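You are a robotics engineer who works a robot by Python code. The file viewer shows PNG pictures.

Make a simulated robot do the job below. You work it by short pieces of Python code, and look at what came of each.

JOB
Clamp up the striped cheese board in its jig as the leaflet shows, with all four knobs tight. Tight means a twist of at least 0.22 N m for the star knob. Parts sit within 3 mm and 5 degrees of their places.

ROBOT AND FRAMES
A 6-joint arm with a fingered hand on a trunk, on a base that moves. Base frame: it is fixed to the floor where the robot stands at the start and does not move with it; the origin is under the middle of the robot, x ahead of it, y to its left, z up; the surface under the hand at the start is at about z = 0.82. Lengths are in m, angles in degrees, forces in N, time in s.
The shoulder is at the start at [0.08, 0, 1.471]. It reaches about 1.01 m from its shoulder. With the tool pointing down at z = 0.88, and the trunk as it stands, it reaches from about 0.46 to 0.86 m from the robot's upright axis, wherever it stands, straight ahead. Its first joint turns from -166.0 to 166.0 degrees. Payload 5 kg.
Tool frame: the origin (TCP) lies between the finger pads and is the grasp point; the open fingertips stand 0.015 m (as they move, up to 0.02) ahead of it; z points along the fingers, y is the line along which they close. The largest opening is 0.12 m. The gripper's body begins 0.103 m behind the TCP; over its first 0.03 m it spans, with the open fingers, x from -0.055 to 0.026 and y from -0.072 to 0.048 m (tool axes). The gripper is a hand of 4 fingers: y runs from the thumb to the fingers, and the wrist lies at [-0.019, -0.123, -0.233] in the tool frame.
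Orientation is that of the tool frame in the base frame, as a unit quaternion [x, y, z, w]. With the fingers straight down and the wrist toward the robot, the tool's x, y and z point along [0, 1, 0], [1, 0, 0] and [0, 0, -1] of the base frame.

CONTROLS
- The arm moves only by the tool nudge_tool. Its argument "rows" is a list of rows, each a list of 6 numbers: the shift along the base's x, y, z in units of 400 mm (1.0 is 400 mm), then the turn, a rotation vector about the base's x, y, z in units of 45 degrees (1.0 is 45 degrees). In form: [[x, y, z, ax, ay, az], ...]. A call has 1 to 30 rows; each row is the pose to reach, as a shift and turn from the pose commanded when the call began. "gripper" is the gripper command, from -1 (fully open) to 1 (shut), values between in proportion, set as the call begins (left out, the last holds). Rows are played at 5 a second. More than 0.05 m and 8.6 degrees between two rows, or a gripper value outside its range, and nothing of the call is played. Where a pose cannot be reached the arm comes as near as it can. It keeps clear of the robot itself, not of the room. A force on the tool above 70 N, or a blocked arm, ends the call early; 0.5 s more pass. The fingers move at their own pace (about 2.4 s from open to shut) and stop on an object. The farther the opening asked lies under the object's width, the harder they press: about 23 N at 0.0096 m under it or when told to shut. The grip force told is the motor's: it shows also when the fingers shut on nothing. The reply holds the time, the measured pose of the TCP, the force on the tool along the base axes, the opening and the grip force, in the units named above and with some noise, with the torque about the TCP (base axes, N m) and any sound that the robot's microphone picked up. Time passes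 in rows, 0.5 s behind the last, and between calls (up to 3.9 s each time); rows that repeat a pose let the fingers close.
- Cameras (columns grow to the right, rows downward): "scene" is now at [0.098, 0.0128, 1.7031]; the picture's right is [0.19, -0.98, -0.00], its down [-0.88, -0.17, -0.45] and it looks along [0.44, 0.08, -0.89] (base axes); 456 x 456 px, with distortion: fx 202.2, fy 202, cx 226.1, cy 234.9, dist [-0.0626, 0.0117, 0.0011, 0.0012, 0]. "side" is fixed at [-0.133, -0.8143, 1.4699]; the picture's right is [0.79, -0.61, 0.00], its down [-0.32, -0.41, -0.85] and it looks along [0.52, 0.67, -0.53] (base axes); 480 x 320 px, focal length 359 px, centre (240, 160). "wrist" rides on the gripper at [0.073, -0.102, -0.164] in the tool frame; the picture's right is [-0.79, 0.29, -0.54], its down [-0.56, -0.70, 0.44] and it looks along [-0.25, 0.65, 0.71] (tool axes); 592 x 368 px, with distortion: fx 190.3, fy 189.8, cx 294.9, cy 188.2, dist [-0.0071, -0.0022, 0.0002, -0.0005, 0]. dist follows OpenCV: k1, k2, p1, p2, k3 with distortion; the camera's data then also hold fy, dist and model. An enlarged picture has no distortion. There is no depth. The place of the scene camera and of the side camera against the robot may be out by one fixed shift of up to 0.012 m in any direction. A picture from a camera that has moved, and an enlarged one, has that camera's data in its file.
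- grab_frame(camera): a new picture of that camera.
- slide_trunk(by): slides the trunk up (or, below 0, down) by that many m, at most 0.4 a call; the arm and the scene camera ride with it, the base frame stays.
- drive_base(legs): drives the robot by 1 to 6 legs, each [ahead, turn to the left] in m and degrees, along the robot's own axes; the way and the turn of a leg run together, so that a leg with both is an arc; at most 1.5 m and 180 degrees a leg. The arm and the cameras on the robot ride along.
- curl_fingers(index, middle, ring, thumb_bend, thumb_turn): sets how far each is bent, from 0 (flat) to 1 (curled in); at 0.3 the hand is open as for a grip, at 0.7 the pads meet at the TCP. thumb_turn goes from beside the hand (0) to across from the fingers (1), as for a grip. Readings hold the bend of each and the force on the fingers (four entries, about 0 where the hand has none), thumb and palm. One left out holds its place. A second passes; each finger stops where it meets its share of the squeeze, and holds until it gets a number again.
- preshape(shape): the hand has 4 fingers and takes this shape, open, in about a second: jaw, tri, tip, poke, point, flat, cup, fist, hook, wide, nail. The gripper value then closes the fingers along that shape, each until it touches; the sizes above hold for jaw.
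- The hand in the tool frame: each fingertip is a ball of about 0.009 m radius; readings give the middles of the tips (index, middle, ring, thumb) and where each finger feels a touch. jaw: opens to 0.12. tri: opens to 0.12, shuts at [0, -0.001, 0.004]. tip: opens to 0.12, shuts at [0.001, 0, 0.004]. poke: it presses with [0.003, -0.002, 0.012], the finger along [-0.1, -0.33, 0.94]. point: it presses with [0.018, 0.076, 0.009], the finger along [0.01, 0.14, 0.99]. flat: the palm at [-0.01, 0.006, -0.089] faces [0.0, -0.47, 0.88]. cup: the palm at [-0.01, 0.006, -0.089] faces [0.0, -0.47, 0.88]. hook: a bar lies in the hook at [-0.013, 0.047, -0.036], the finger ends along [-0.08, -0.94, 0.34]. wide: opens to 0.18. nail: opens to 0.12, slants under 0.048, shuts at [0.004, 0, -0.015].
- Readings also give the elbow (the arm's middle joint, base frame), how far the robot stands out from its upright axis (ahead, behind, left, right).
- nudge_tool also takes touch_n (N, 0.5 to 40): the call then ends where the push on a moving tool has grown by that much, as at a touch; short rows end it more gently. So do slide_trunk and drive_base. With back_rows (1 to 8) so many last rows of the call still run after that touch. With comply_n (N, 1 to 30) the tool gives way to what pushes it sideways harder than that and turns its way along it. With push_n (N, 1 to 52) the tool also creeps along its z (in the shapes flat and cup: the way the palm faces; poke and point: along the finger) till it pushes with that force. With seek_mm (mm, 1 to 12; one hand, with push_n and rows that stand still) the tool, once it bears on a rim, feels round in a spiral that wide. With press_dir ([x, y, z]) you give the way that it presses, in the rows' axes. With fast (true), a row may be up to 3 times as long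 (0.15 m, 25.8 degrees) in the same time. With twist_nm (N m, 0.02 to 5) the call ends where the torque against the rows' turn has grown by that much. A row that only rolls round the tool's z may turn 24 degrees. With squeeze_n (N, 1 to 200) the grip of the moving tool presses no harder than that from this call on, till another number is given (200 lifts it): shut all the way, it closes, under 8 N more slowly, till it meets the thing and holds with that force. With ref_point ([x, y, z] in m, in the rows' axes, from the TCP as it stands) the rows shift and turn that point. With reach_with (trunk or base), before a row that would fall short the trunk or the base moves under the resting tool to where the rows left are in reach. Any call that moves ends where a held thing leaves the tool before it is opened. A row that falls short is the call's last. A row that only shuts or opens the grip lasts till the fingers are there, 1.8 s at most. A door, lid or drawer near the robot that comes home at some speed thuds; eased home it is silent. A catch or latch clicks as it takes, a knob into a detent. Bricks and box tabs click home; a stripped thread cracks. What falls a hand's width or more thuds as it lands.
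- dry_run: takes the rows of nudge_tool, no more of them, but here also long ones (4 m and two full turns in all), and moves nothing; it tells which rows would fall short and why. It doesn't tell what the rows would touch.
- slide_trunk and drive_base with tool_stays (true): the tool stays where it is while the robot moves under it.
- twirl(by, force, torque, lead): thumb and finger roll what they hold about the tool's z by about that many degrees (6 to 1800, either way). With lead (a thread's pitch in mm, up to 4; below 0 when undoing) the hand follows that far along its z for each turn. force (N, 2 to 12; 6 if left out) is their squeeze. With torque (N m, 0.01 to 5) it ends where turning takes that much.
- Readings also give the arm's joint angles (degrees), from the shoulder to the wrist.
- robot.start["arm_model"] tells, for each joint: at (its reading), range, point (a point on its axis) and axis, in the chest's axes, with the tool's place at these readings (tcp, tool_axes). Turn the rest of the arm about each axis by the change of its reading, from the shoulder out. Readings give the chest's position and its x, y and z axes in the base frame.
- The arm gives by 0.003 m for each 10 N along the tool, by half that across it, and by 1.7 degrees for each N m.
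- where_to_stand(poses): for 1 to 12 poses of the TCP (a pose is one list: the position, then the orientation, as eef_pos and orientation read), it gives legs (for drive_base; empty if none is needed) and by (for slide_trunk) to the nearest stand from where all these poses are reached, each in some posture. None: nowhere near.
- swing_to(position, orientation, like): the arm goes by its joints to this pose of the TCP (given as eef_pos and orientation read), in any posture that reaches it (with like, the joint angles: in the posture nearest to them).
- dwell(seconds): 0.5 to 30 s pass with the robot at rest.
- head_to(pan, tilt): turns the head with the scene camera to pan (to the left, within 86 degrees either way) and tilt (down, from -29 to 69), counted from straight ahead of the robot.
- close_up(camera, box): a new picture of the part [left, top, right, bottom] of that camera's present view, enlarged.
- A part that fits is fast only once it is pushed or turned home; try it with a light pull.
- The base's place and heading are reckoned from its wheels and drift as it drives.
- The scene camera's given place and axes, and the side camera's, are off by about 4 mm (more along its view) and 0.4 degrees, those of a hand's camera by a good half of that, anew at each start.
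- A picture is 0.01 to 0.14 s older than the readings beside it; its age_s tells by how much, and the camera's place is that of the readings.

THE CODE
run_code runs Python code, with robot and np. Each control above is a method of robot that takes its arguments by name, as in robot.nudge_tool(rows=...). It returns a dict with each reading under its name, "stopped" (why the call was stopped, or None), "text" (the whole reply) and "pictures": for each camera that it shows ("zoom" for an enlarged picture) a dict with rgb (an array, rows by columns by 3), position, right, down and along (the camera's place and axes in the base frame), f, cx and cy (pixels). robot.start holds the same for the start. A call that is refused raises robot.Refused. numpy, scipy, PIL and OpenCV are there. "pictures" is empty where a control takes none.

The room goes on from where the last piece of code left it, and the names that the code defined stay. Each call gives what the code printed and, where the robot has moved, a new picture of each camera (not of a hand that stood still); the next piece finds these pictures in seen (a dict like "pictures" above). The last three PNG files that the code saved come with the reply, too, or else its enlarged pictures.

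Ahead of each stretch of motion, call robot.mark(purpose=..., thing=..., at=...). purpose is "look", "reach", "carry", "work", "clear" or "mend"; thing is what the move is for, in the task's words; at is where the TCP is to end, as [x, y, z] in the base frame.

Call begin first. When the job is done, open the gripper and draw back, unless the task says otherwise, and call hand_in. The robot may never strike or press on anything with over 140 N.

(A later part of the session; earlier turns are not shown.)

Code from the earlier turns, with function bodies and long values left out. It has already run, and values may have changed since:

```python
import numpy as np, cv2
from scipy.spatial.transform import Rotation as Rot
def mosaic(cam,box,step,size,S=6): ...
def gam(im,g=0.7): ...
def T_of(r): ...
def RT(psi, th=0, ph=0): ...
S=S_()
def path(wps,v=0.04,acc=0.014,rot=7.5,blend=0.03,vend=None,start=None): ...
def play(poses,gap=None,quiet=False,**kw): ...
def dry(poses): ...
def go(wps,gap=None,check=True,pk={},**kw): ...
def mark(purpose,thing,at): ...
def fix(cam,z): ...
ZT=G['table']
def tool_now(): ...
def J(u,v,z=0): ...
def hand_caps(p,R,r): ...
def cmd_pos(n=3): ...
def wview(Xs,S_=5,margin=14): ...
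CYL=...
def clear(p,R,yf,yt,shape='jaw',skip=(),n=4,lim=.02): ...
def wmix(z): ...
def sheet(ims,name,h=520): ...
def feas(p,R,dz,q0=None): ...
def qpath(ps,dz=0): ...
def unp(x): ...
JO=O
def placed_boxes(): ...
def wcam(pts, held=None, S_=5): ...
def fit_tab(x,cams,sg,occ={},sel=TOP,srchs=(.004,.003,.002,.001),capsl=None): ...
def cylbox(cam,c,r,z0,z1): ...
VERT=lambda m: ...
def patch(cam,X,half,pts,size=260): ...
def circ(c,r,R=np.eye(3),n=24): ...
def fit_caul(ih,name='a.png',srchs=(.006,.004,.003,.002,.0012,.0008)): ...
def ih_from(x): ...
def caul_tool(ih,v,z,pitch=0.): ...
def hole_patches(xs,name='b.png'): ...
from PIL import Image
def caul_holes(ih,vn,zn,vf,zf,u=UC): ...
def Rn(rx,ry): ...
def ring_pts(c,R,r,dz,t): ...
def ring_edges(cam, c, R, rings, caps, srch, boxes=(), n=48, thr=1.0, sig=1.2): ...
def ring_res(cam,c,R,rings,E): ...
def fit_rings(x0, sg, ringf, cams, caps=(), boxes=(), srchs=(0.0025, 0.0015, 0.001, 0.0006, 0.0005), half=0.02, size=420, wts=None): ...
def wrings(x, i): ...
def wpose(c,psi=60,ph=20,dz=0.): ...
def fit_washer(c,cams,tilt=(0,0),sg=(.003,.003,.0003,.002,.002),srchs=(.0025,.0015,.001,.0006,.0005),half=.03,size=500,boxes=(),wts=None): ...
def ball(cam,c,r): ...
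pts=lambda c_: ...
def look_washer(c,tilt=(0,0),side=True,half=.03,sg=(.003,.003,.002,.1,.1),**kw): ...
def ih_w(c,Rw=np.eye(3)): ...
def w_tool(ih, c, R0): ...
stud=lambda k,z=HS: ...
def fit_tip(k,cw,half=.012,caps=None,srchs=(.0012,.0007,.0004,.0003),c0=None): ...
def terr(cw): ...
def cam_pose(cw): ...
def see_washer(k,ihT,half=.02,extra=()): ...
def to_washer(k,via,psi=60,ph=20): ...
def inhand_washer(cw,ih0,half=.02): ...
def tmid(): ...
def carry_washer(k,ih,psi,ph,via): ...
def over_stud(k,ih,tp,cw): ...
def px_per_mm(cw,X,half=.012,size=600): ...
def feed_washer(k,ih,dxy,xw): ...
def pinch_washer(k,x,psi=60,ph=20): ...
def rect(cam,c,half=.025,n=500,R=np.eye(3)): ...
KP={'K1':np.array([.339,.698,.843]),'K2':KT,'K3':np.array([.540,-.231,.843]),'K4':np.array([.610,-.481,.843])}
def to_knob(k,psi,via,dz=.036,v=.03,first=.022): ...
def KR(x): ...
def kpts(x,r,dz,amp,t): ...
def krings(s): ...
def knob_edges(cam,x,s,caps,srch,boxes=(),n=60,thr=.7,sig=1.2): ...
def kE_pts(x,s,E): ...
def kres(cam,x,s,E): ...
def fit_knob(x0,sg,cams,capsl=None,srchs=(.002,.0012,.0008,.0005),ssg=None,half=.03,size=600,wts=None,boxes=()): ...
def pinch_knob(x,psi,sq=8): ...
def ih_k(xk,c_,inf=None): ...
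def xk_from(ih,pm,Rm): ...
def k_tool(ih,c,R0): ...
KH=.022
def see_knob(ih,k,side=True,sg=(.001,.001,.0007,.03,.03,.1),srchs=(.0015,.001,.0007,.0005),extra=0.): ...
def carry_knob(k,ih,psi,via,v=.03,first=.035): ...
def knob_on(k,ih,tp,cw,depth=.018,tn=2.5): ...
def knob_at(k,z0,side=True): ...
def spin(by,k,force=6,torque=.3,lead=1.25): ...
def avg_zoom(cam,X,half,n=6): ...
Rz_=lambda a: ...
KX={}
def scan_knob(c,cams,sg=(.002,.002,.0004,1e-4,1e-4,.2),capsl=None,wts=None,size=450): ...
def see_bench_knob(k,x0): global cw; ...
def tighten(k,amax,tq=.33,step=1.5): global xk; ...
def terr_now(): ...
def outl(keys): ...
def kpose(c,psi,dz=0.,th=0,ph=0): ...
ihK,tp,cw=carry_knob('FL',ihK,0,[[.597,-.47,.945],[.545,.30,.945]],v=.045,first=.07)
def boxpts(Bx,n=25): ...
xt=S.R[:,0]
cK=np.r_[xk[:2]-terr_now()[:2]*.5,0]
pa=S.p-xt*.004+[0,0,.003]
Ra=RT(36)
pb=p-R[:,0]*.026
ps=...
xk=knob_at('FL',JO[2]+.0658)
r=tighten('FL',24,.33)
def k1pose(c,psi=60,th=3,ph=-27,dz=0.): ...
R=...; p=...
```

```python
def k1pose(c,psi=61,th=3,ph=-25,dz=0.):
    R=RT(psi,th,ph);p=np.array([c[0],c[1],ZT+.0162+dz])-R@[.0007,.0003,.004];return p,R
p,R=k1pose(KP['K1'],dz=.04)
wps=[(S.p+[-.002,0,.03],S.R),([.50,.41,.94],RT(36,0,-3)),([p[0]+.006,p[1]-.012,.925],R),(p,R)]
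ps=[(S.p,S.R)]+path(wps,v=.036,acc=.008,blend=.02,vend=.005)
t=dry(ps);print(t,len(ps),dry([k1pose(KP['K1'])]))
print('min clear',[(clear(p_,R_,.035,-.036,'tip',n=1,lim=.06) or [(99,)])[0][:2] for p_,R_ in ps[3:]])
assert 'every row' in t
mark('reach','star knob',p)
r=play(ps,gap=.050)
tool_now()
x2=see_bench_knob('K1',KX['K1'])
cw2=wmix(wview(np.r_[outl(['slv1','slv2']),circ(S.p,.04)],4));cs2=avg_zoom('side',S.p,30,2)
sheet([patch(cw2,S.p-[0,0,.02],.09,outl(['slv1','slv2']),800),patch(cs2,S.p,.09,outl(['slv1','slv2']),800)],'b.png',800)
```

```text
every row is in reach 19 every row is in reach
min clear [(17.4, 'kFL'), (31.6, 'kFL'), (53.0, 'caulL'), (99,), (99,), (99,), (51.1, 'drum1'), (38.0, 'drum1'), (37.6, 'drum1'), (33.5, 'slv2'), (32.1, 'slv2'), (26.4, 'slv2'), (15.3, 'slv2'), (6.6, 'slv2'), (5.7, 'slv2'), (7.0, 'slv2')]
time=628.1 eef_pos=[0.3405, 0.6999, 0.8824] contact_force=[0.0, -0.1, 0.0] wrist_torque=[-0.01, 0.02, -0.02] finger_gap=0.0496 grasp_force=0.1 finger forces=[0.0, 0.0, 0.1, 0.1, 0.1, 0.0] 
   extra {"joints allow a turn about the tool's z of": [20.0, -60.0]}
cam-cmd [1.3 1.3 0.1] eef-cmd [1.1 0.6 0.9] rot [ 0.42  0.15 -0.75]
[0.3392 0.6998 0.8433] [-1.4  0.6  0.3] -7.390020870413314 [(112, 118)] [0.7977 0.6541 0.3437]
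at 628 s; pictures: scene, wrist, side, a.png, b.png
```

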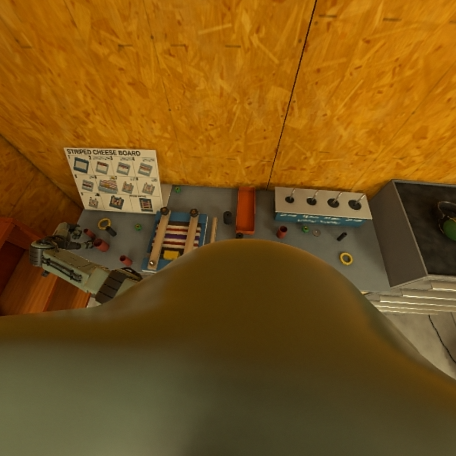

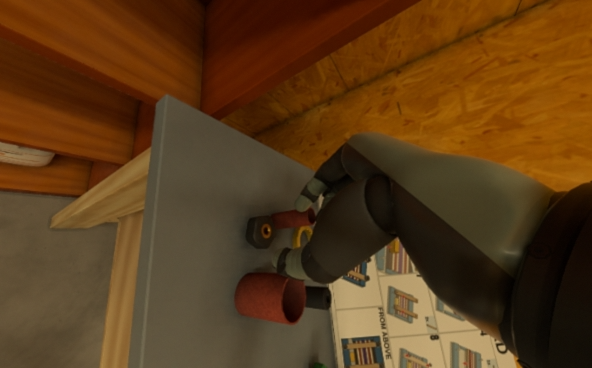

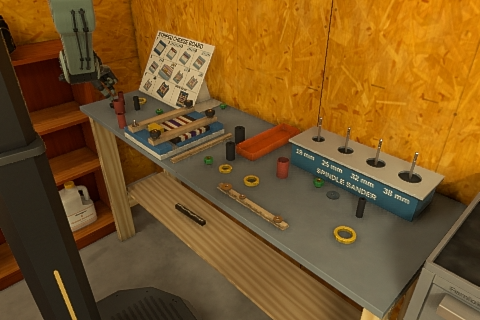

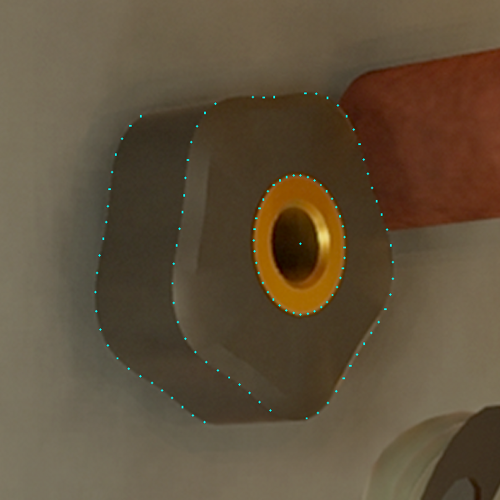

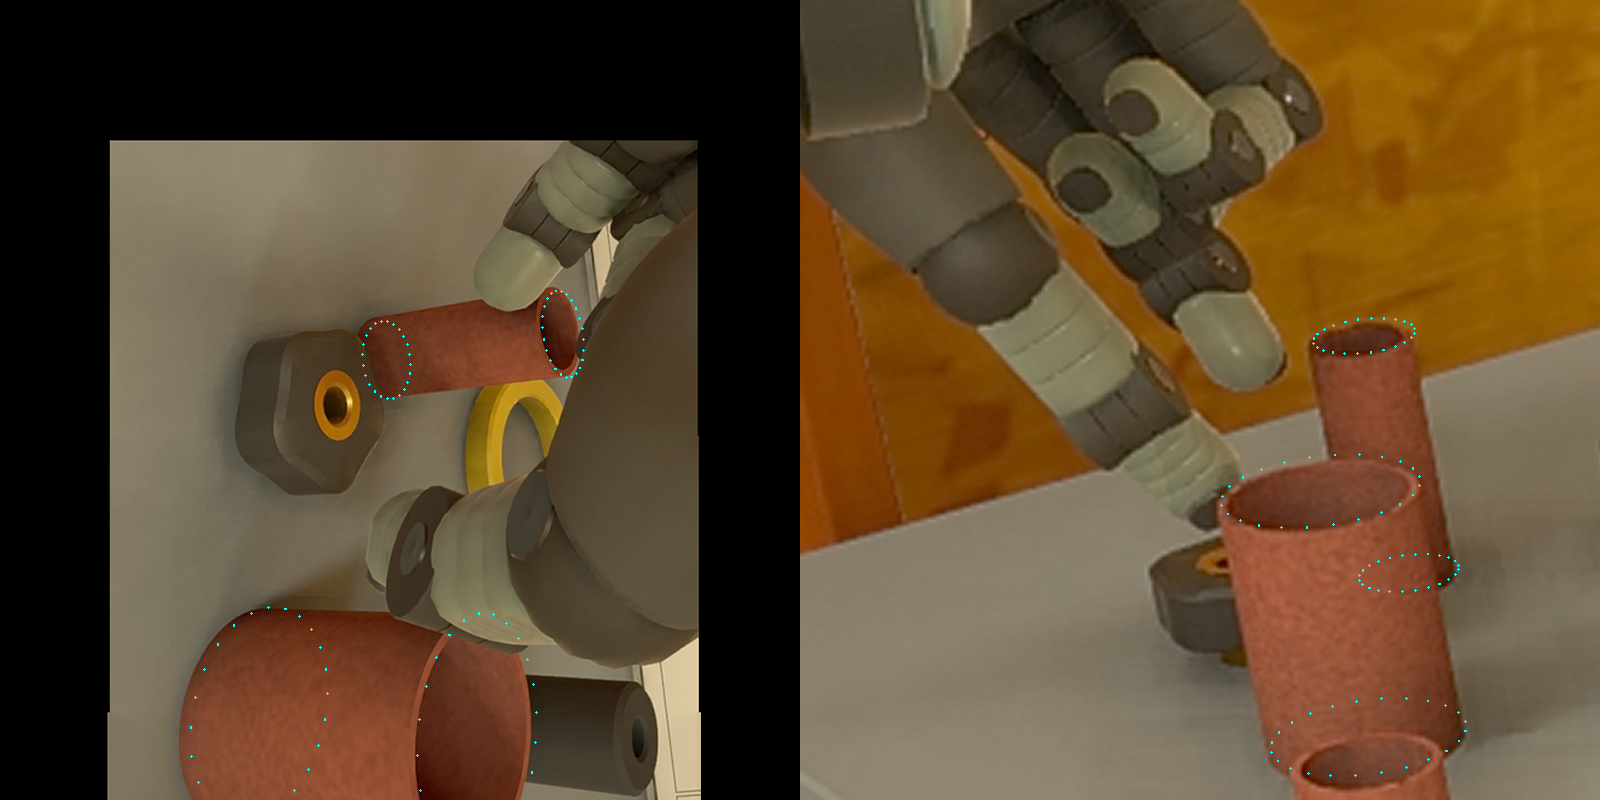

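```python
c=np.array([.3398,.6996,.843])-terr(cw)*[.5,.5,0]
p,R=k1pose(c)
mark('reach','star knob',p)
r=go([(p,R)],pk=dict(v=.010,acc=.005,vend=.0025))
assert not r['stopped'] and np.linalg.norm(r['contact_force'])<2.5 and max(r['finger forces'])<1
r=play([(S.p,S.R)],gap=0.,squeeze_n=9);print(r['fingertips'],r.get('touch'))
c_=wmix(wview(circ(x2[:3],.035),6));x1=x2.copy();x1[:2]=(S.p+S.R@tmid())[:2]
xk,ims,inf=fit_knob(x1,[.002,.002,.0005,.02,.02,.1],[c_]);ihK=ih_k(xk,c_,inf)
sheet(ims+[patch(avg_zoom('side',S.p,30,2),S.p+[0,0,.02],.09,outl(['slv1','slv2']),600)],'a.png',600)
for psi in(20,30,40,50,61):
    print(psi,feas(stud('NL',.09),RT(psi,3,-25),-.04,[-65,0,0,100,0,-60,0]),feas(stud('NL',.061),RT(psi,3,-25),-.04,[-65,0,0,100,0,-60,0])[0],feas(stud('NL',.061),RT(psi),-.04,[-55,0,0,100,0,-60,0])[0])
```

```text
time=629.9 eef_pos=[0.3389, 0.7002, 0.8426] contact_force=[-0.2, 0.8, -0.3] wrist_torque=[0.01, 0.05, 0.04] finger_gap=0.0496 grasp_force=0.1 finger forces=[0.1, 0.0, 0.1, 0.1, 0.0, 0.0] 
   extra {"joints allow a turn about the tool's z of": [10.0, -50.0]}
time=631.4 eef_pos=[0.339, 0.7003, 0.8423] contact_force=[0.4, -0.5, 0.8] wrist_torque=[-0.01, -0.01, 0.0] finger_gap=0.0317 grasp_force=9.2 finger forces=[8.1, 0.0, 0.0, 0.1, 8.2, 0.1] 
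   extra {'mean force': [0.17, 0.01, 0.04], 'touch': [[0.0018, 0.0177, 0.005], None, None, [0.001, -0.0186, 0.0041]], "joints allow a turn about the tool's z of": [10.0, -50.0]}
[[0.0008, 0.025, 0.0049], [-0.011, -0.0036, -0.0621], [-0.033, -0.0075, -0.0709], [0.0001, -0.0267, 0.0035]] [[0.0018, 0.0177, 0.005], None, None, [0.001, -0.0186, 0.0041]]
knob [0.3405 0.7001 0.8439] tilt,yaw [-0.  -0.3 -6.6] [(81, 86)] in hand [-2.6  1.  -1.3] axis [-0.414  0.053 -0.909]
20 (array([ -81.,    5.,    0.,  111.,  -49., -107.,   34.]), np.float64(0.0)) [ -81.    4.    0.  107.  -48. -103.   38.] [-70.  -6.   0. 121. -28. -90.  44.]
30 (array([ -81.,    1.,    0.,  115.,  -46., -100.,   27.]), np.float64(0.0)) [-81.  -0.   0. 112. -46. -97.  31.] [-67.  -8.   0. 123. -21. -85.  33.]
40 (array([-80.,  -3.,   0., 119., -42., -94.,  20.]), np.float64(0.0)) [-80.  -4.   0. 116. -42. -90.  23.] [-63.  -9.   0. 124. -14. -81.  21.]
50 (array([-78.,  -6.,   0., 123., -37., -87.,  12.]), np.float64(0.0)) [-78.  -7.   0. 119. -37. -83.  15.] [-59.  -9.   0. 125.  -6. -79.   8.]
61 (array([-74.,  -9.,   0., 126., -29., -80.,   1.]), np.float64(0.0)) [-74. -11.   0. 122. -29. -75.   3.] [-55.  -9.   0. 124.   4. -78.  -6.]
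at 631 s; pictures: scene, wrist, side, a.png
```

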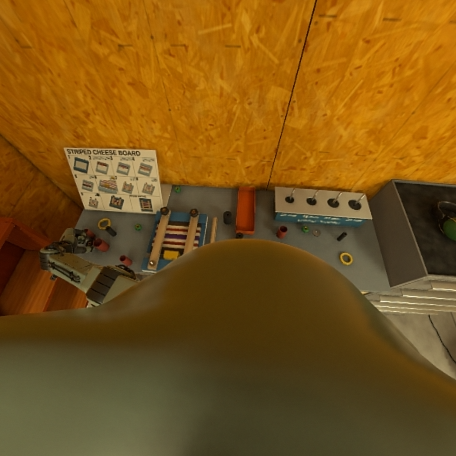

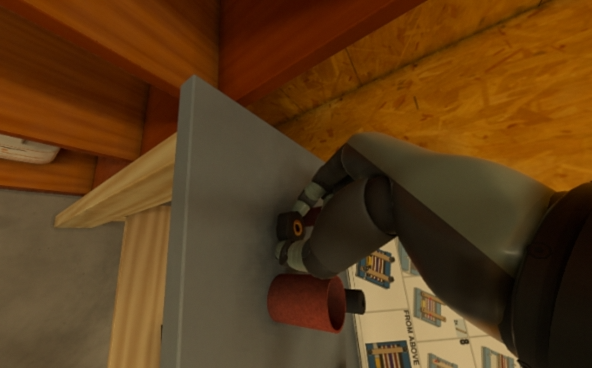

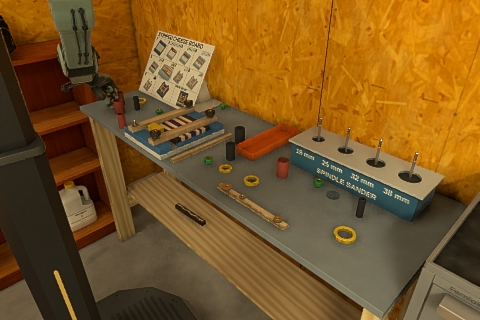

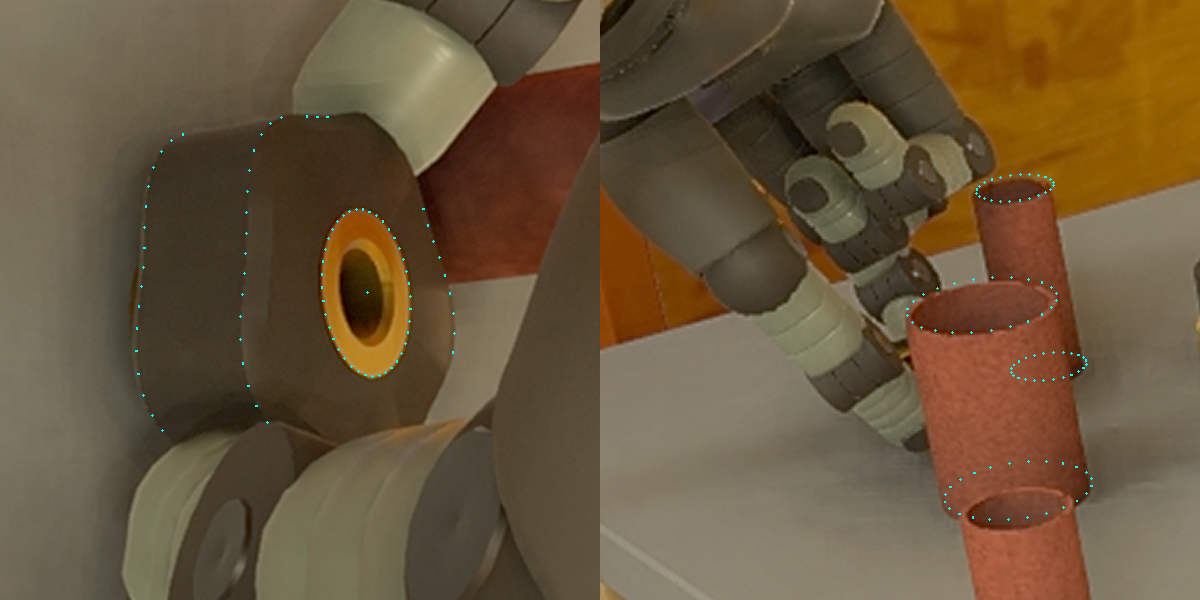

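```python
CYL.pop('K1')
R0=RT(52,3,-25);p,R=k_tool(ihK,stud('NL')+[0,0,KH+.008]+[0,.006,0],R0)
wps=[(S.p+[0,0,.075],S.R),([.335,.66,.935],S.R),([p[0]+.002,p[1]+.03,.934],R),(p,R)]
ps=path(wps,v=.034,acc=.007,rot=6.5,blend=.018,vend=.006);t=dry(ps);assert 'every row' in t,t
print([(clear(p_,R_,.025,-.027,'tip',n=1,lim=.06) or [(99,)])[0][:2] for p_,R_ in ps])
mark('carry','star knob',p);r=play(ps)
ihK,xk,cw,cs,ims=see_knob(ihK,'NL');tp,im1=fit_tip('NL',cw,srchs=(.002,.0012,.0007,.0004));sheet(im1+ims,'a.png',600)
```

```text
[(12.7, 'slv2'), (12.7, 'slv2'), (12.8, 'slv2'), (22.0, 'slv2'), (33.7, 'slv2'), (41.3, 'slv2'), (42.3, 'slv2'), (43.4, 'slv2'), (45.1, 'slv3'), (40.9, 'slv3'), (43.4, 'slv3'), (45.0, 'slv3'), (37.7, 'sNL'), (23.9, 'sNL'), (18.8, 'sNL'), (18.9, 'sNL'), (20.4, 'sNL')]
time=635.2 eef_pos=[0.2952, 0.3672, 0.9277] contact_force=[0.1, 0.1, -0.2] wrist_torque=[0.0, 0.0, 0.02] finger_gap=0.0325 grasp_force=9.1 finger forces=[8.4, 0.1, 0.0, 0.1, 8.3, 0.1] 
   extra {'touch': [[-0.0006, 0.018, 0.0053], None, None, [0.0014, -0.0195, 0.004]], "joints allow a turn about the tool's z of": [60.0, -80.0]}
knob [0.2955 0.3664 0.9305] tilt,yaw [  1.2  -0.3 -17. ] [(83, 83)] in hand [-2.4  0.4 -2. ] axis [-0.418  0.034 -0.908]
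bottom-tip [-0.1  6.1  7.7] err [ 0.6 -0.2 -0.8]
tip NL [-2.   0.4 -0. ] [(33, 58)]
at 635 s; pictures: scene, wrist, side, a.png
```

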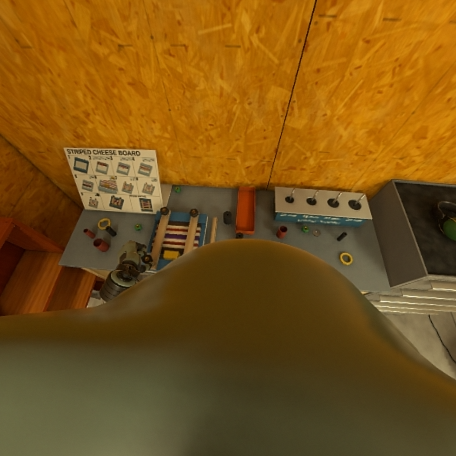

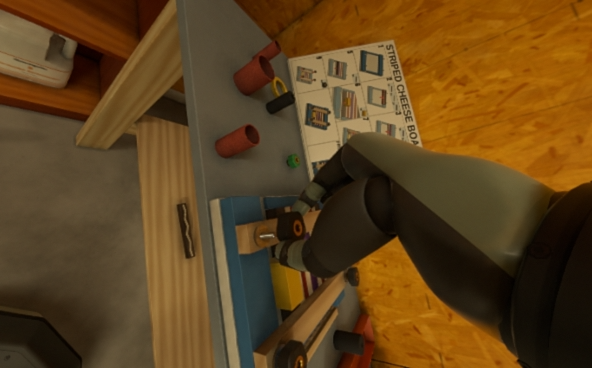

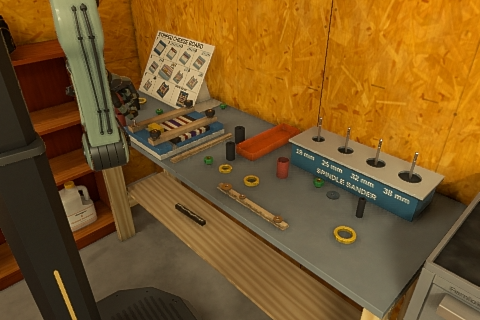

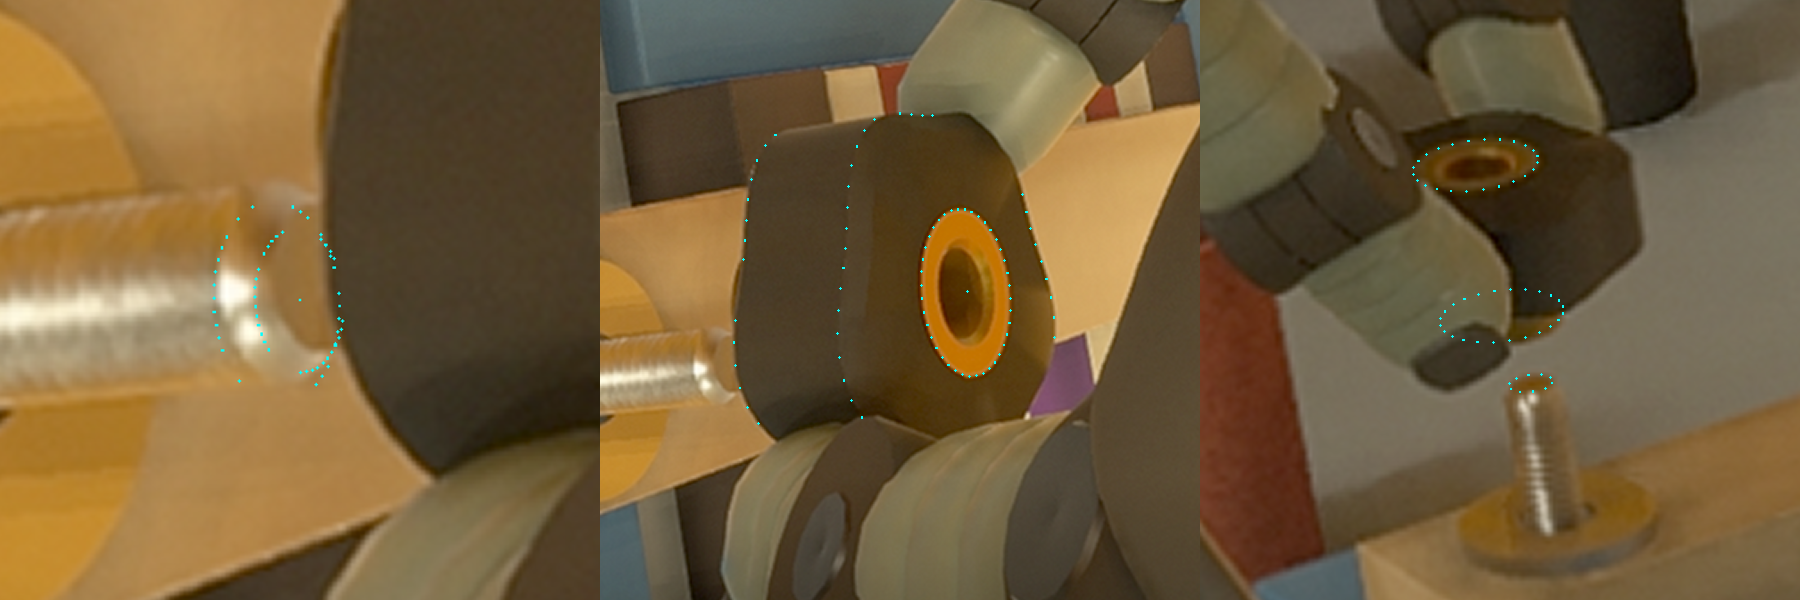

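```python
cs=avg_zoom('side',stud('NL',.07),26,6)
cwj=wcam(np.array([J(-.24,.12,.0),J(-.24,-.12,.0),J(-.1,-.05,.02),J(-.1,.12,.02),stud('NL',.1)]),dict(k=(xk[:3]-[0,0,.011],np.eye(3),[.021,.021,.012])),6)
print('terr',terr(cwj)*1000)
x0=xk_from(ihK,*cam_pose(cwj))
hc=[(a,b,rr-.002) for a,b,rr in hand_caps(S.p,S.R,S.r)]
xj,ims,inf=fit_knob(x0,[.002,.002,.002,.03,.03,.1],[cwj,cs],capsl=[hc,hc],srchs=(.0015,.001,.0007,.0005),size=450);print('joint knob bottom-tip',((xj[:3]-KR(xj)[:,2]*KH-stud('NL'))*1000).round(1),np.degrees(xj[3:]).round(1),inf)
u_=stud('NL')
pts=np.r_[circ(u_,.0028),circ(u_-[0,0,.00115],.00395),circ(stud('NL',.0427),.004)]
sheet(ims+[patch(cwj,u_-[0,0,.008],.018,pts,450),patch(cs,u_-[0,0,.008],.018,pts,450)],'a.png',460)
```

```text
cam [-0.2 -0.5  0.3 -0.  -1.7 -1.5] (153, 161)
terr [ 0.521  -0.8756 -0.206 ]
joint knob bottom-tip [-0.1  5.3  8.3] [  1.2  -0.4 -16.7] [(79, 82), (69, 83)]
at 635 s; pictures: a.png
```

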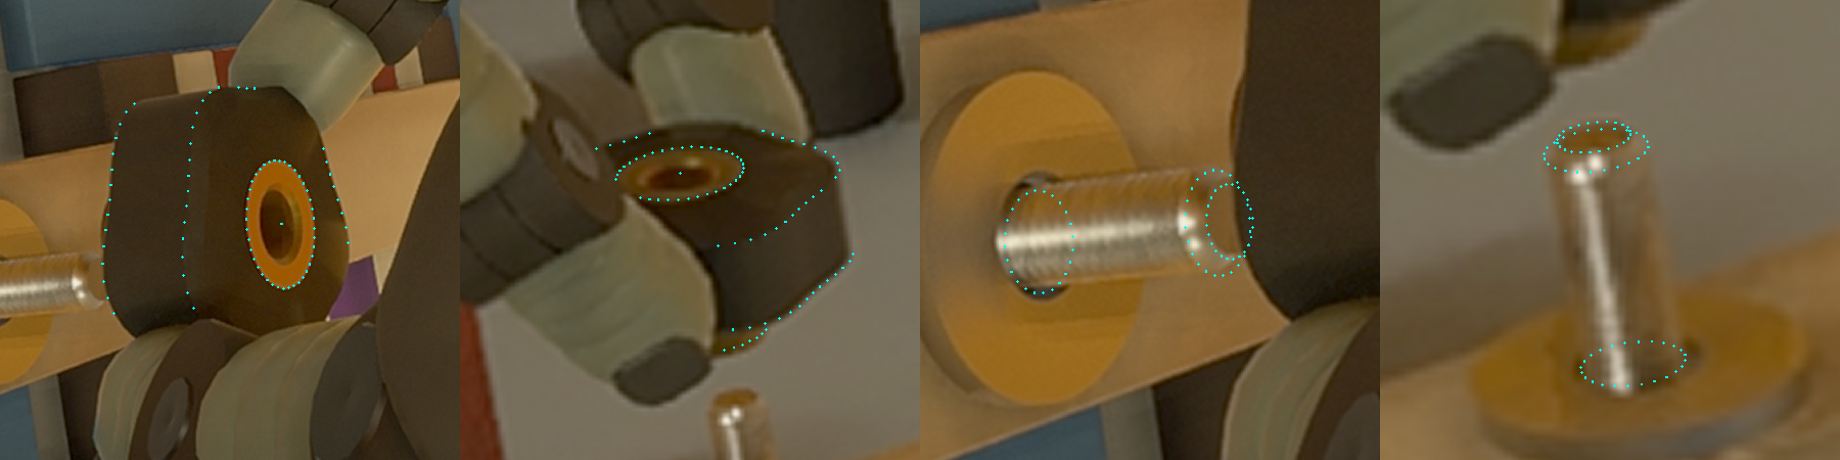

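```python
ihK=ih_k(xj,cwj)
ihK,xk=knob_on('NL',ihK,stud('NL')+[0,.0003,0],cwj)
```

```text
knob [0.2954 0.3657 0.9311] tilt,yaw [  1.2  -0.4 -16.7] None in hand [-2.4  0.4 -2. ] axis [-0.419  0.035 -0.908]
time=639.1 eef_pos=[0.2959, 0.362, 0.9065] contact_force=[0.4, -0.3, 1.4] wrist_torque=[0.0, -0.01, -0.02] finger_gap=0.0324 grasp_force=9.1 finger forces=[8.6, 0.0, 0.0, 0.1, 8.5, 0.1] STOP:stopped in row 17: the force on the tool changed by as much as was asked; the commanded pose now lies on the row's line, as far along as the tool got
   extra {'touch': [[-0.0005, 0.018, 0.0043], None, None, [0.0009, -0.0191, 0.0036]], "joints allow a turn about the tool's z of": [70.0, -90.0], 'stopped in row 17': "the force on the tool changed by as much as was asked; the commanded pose now lies on the row's line, as far along as the tool got"}
knob [0.2964 0.3621 0.9093] tilt,yaw [  0.2  -0.4 -16.3] [(84, 85)] in hand [-2.7  0.7 -2. ] axis [-0.41   0.038 -0.911]
bottom-tip [  0.8   1.4 -13.4] err [ 0.7  0.8 -0. ]
at 639 s; pictures: scene, wrist, side, a.png
```

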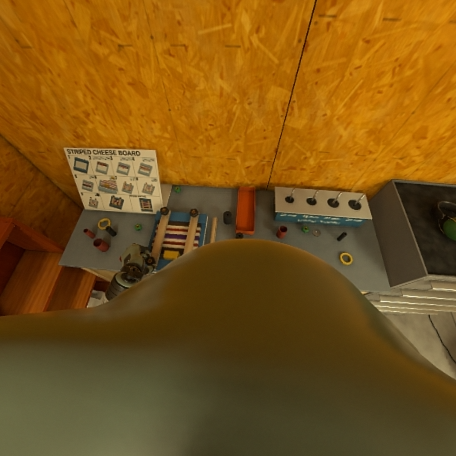

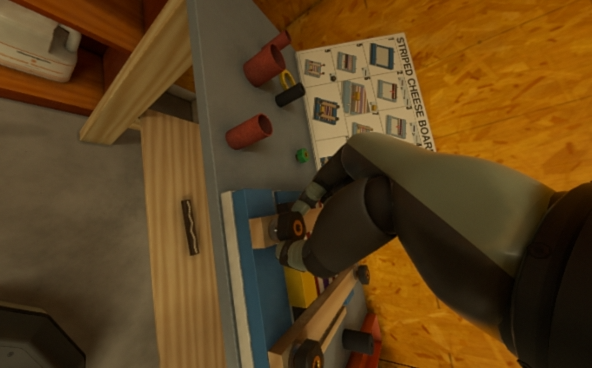

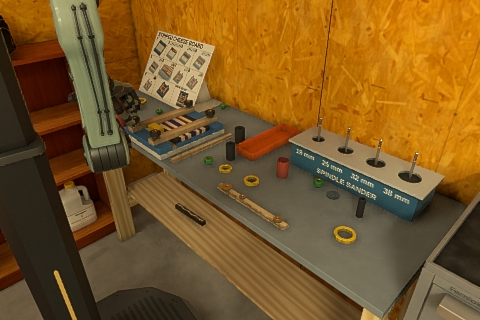

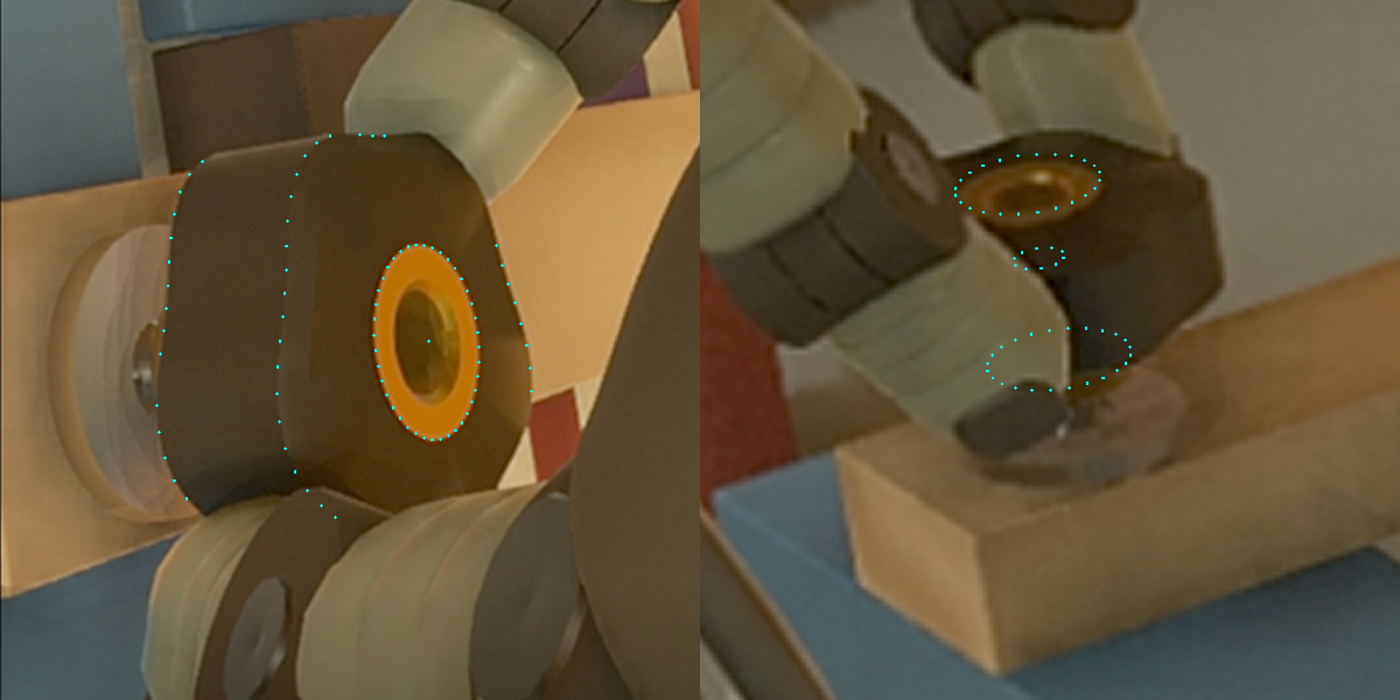

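```python
R=RT(52);cK=np.r_[stud('NL')[:2]+[.0002,.0005],xk[2]]
p=cK-R@[.0004,.0003,-.0043]
mark('reach','star knob',p)
ps=[(S.p,S.R)]+path([(p,R)],v=.02,acc=.008,rot=5)
print(len(ps),dry(ps),(p-S.p)*1000)
r=play(ps,gap=.048)
tool_now();xk=knob_at('NL',xk[2]);print('in tool',S.R.T@(xk[:3]-S.p-terr_now())*1000,r['fingertips'],r['joint angles'])
```

```text
8 every row is in reach [ 1.9503 -1.112  -1.2858]
time=642.1 eef_pos=[0.2967, 0.3623, 0.9069] contact_force=[0.7, 0.5, 0.7] wrist_torque=[0.01, -0.02, 0.01] finger_gap=0.0484 grasp_force=0.2 finger forces=[0.1, 0.0, 0.0, 0.0, 0.0, 0.0] 
   extra {"joints allow a turn about the tool's z of": [70.0, -90.0]}
cam-cmd [0.7 1.8 2. ] eef-cmd [0.6 1.5 1.9] rot [ 0.25  0.27 -0.43]
knob [0.7 1.1 8.6] bottom z 48.91 tilt,yaw [ 0.   0.4 55. ] [(105, 107)]
in tool [-0.0085 -0.0731 -3.0565] [[-0.0003, 0.0336, 0.0047], [-0.0108, -0.0038, -0.0559], [-0.033, -0.0079, -0.0668], [0.0004, -0.0346, 0.0043]] [-58.4, -8.9, 0.0, 125.4, -4.0, -79.8, 6.2]
at 642 s; pictures: scene, wrist, side, a.png
```

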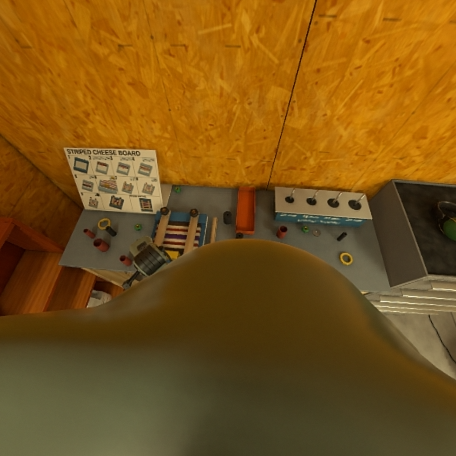

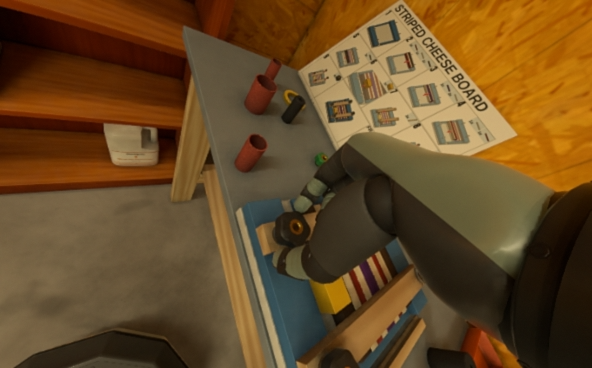

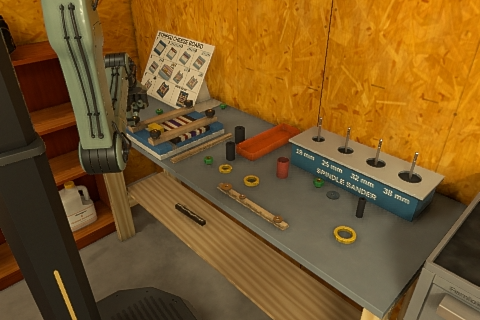

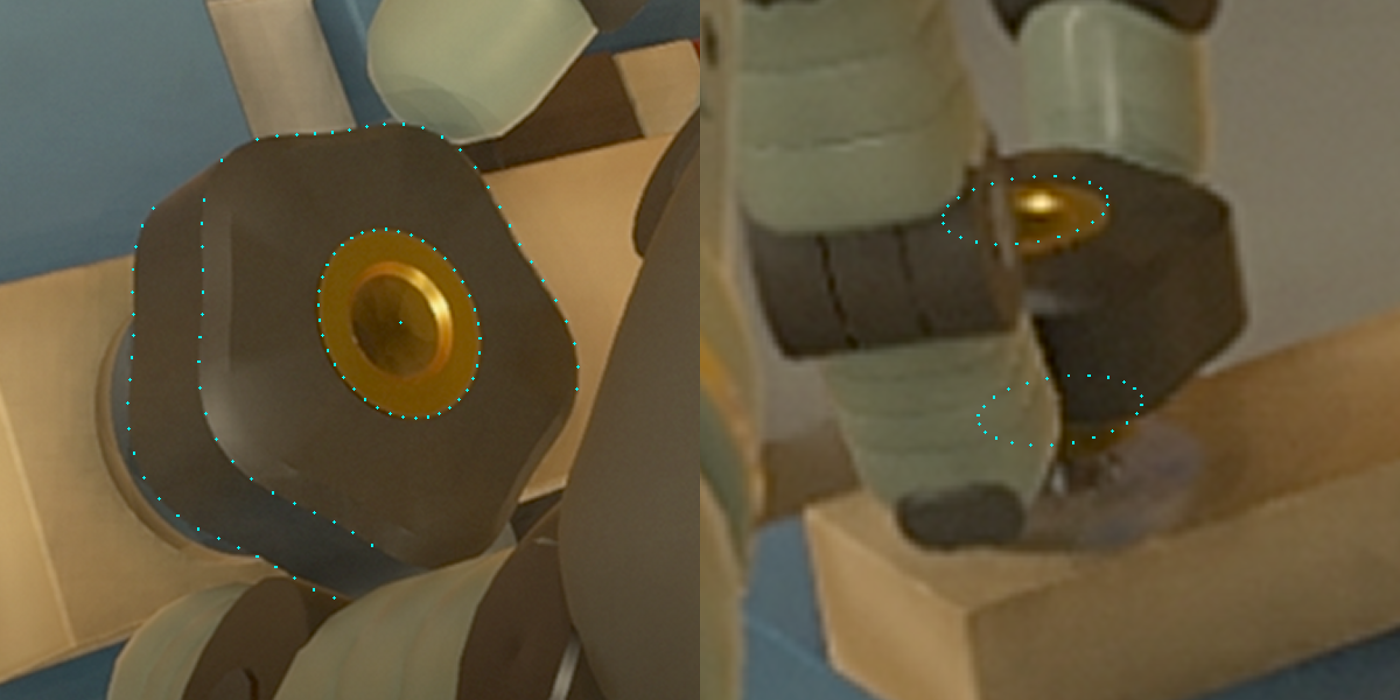

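```python
mark('work','star knob',S.p-[0,0,.0038])
r=robot.twirl(by=1100,force=6,lead=1.25);S.r=r
print(' | '.join(l for l in r['text'].split('\n') if not l.startswith(('shape','bend','elbow','trunk','robot x','stands','chest','head'))))
p0=S.p.copy();S.p=cmd_pos();print((S.p-p0)*1000,np.degrees(Rot.from_matrix(T_of(r)[1]@S.R.T).as_rotvec()))
xk=knob_at('NL',JO[2]+.0658);print('in tool',S.R.T@(xk[:3]-S.p-terr_now())*1000)
```

```text
time: 697.8 | eef_pos: [0.2962, 0.3609, 0.9017] | orientation: [0.329, 0.944, 0.001, -0.001] | contact_force: [-0.1, 1.0, -0.2] | mean force: [-0.04, -0.24, 0.43] | wrist_torque: [-0.05, 0.0, -0.01] | finger_gap: 0.0437 | grasp_force: 0.0 | finger forces: [0.0, 0.0, 0.0, 0.0, 0.0, 0.1] | fingertips: [[0.0021, 0.0299, 0.0047], [-0.0111, -0.0028, -0.0598], [-0.0328, -0.008, -0.0689], [-0.0005, -0.0323, 0.0029]] | joint angles: [-58.5, -9.2, 0.0, 125.0, -4.2, -79.0, 6.4] | fingers rolled: 1079.0 | strokes: 27 | stopped: it turns too hard, or the strokes slip, at about 0.28 N m
[ 0.133  -0.013  -3.3809] [ 0.1457  0.0711 -0.4286]
knob [0.6 0.9 3.2] bottom z 43.5 tilt,yaw [-0.2  0.2  2.4] [(91, 96)]
in tool [ 0.1957  0.6205 -2.2432]
at 698 s; pictures: scene, wrist, side, a.png
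```

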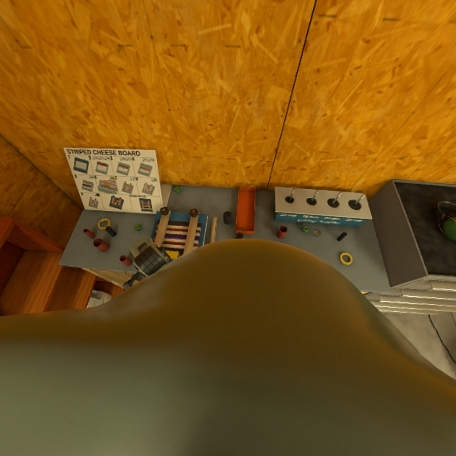

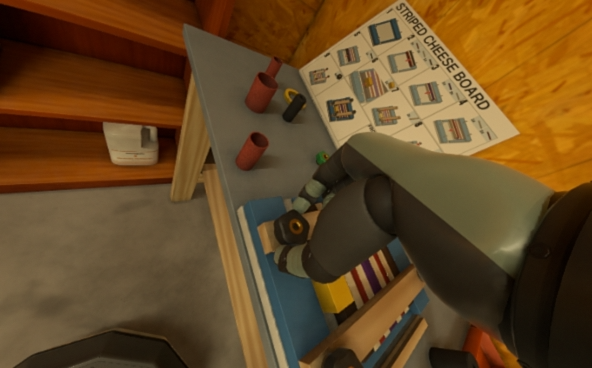

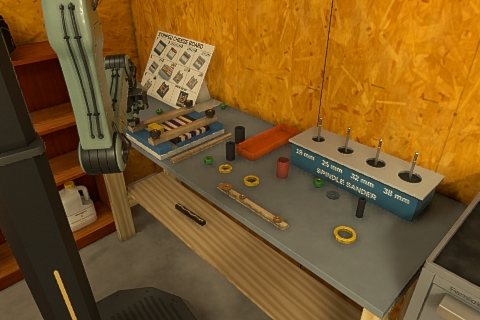

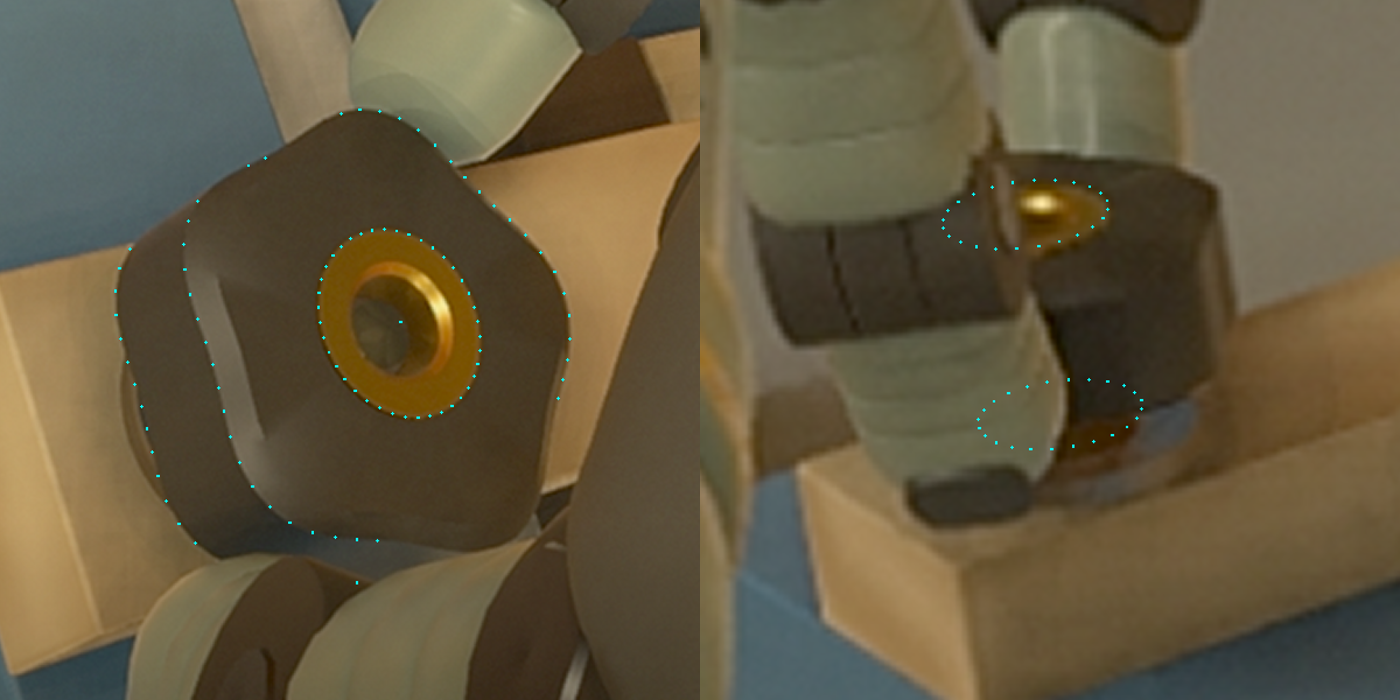

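```python
yaw0=xk[5];R0=S.R.copy();p0=S.p-[0,0,.001];c=np.r_[xk[:2]-terr_now()[:2],p0[2]]
ps=[(c+Rz_(-a)@(p0-c),Rz_(-a)@R0) for a in np.arange(1,17)*1.5]
t=dry(ps);assert 'every row' in t,t
mark('work','star knob',p0)
r=play([(p0,R0),(p0,R0)],gap=0.,squeeze_n=200);t0=r['wrist_torque'][2]
r=play(ps,twist_nm=float(.34-max(t0,0)))
if r['stopped']: S.p=cmd_pos();S.R=T_of(r)[1]
print('hand turned',np.degrees(Rot.from_matrix(S.R@R0.T).as_rotvec())[2])
xk=knob_at('NL',JO[2]+.0658);print('knob turned',(np.degrees(xk[5]-yaw0)+36)%72-36)
```

```text
time=698.7 eef_pos=[0.2965, 0.3603, 0.8997] contact_force=[0.0, -1.4, 0.2] wrist_torque=[-0.02, 0.02, -0.05] finger_gap=0.0345 grasp_force=22.6 finger forces=[14.2, 0.0, 0.0, 0.0, 15.0, 0.0] 
   extra {'touch': [[0.0016, 0.0196, 0.0047], None, None, [-0.0011, -0.02, 0.0034]], "joints allow a turn about the tool's z of": [70.0, -90.0]}
time=702.7 eef_pos=[0.2963, 0.3601, 0.8996] contact_force=[-0.1, -0.2, 1.4] wrist_torque=[-0.03, 0.02, 0.33] finger_gap=0.0304 grasp_force=22.7 finger forces=[20.2, 0.0, 0.0, 0.0, 20.0, 0.1] STOP:stopped in row 13: the torque grew by the amount asked; the commanded pose is now the measured one
   extra {'touch': [[0.0001, 0.0184, 0.0042], None, None, [0.0019, -0.0186, 0.0031]], "joints allow a turn about the tool's z of": [50.0, -110.0], 'stopped in row 13': 'the torque grew by the amount asked; the commanded pose is now the measured one'}
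hand turned -17.43697992223578
knob [-0.1  0.1  2.7] bottom z 43.02 tilt,yaw [-0.2  0.2 -4.7] [(73, 75)]
knob turned -7.1193423710073525
at 703 s; pictures: scene, wrist, side, a.png
```

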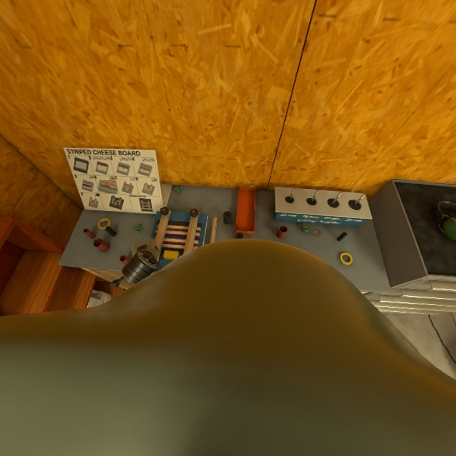

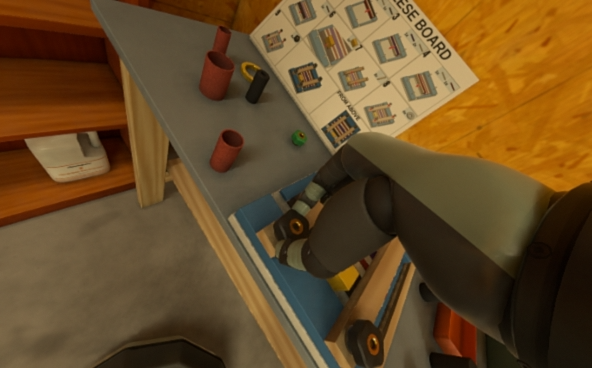

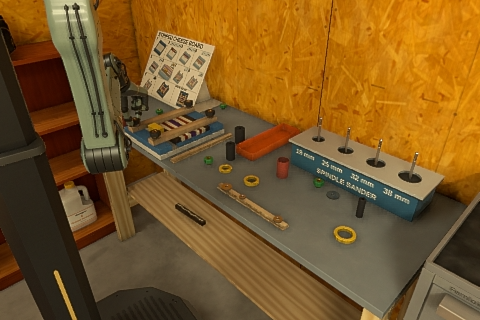

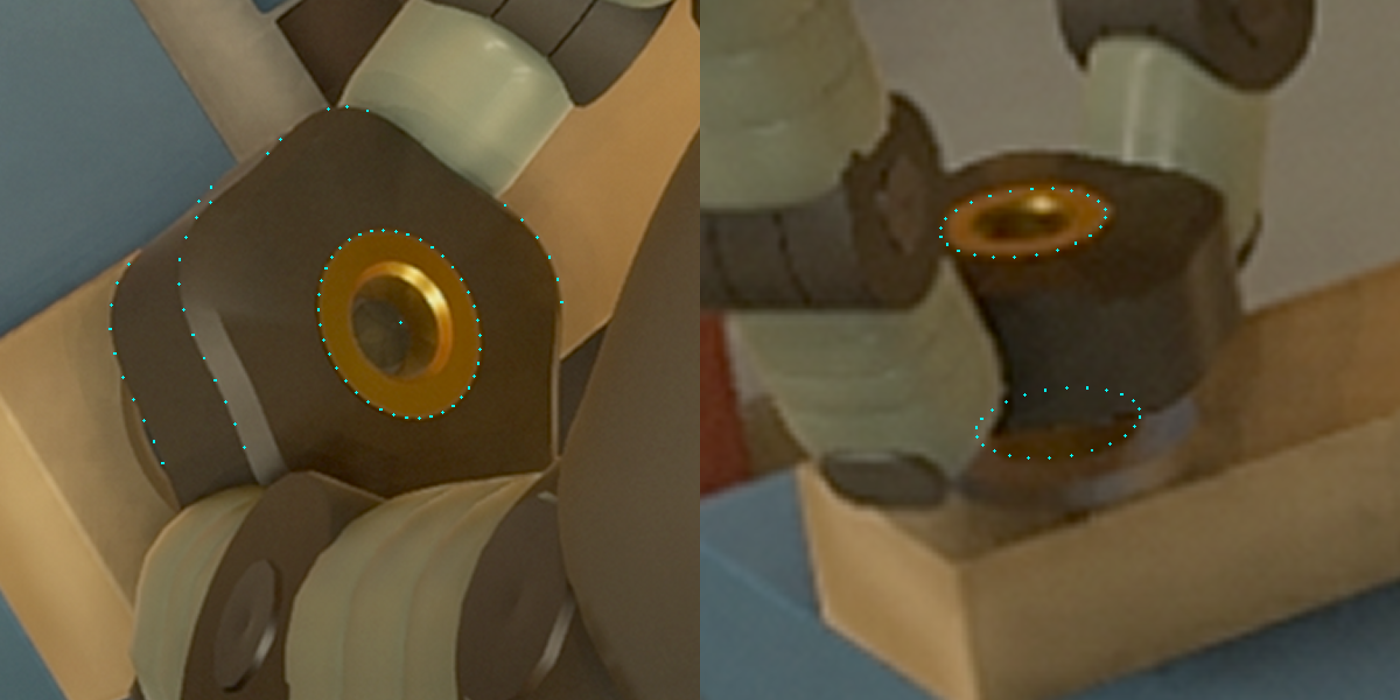

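```python
CYL['kNL']=(stud('NL')[:2],.020,JO[2]+.0655-ZT)
pf=np.array([.50,.15,1.0]);Rf=RT(50)
wps=[(S.p+[0,0,.04],S.R),([.34,.34,.975],RT(38)),(pf,Rf)]
ps=[(S.p,S.R)]+path(wps,v=.036,acc=.008,blend=.025,vend=.008)
t=dry(ps);print(t,qpath(ps)[:,1].min(),qpath(ps)[-1]);assert 'every row' in t
mark('clear','star knob',pf)
r=play([(S.p,S.R)]+ps,gap=.07)
cwj=wcam(np.array([J(-.24,.125,.0),J(-.24,-.125,.0),J(.055,-.125,.0),J(.055,.125,.05),J(-.24,.125,.06)]),None,5)
Image.fromarray(gam(cwj['rgb'],.7)).save('a.png')
sd=fix('side',mosaic('side',[110,85,235,160],(65,42),(78,52)));Image.fromarray(gam(sd['rgb'],.7)).save('b.png')
sc=avg_zoom('scene',J(-.09,0,.02),42,3);Image.fromarray(gam(sc['rgb'],.7)).resize((912,912),Image.BICUBIC).save('c.png')
```

```text
every row is in reach -8.12719192854185 [  -6.9196    6.3643    0.      126.628    24.9488 -102.8992  -30.8244]
time=707.6 eef_pos=[0.4989, 0.1511, 0.9988] contact_force=[-0.1, -0.4, -0.8] wrist_torque=[0.02, 0.0, -0.02] finger_gap=0.0705 grasp_force=0.0 finger forces=[0.0, 0.0, 0.1, 0.1, 0.1, 0.0] 
   extra {"joints allow a turn about the tool's z of": [90.0, -30.0]}
cam [ 0.4 -1.1  0.1  0.8 -0.8  0.9] (472, 531)
at 708 s; pictures: scene, wrist, side, a.png, b.png, c.png
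```

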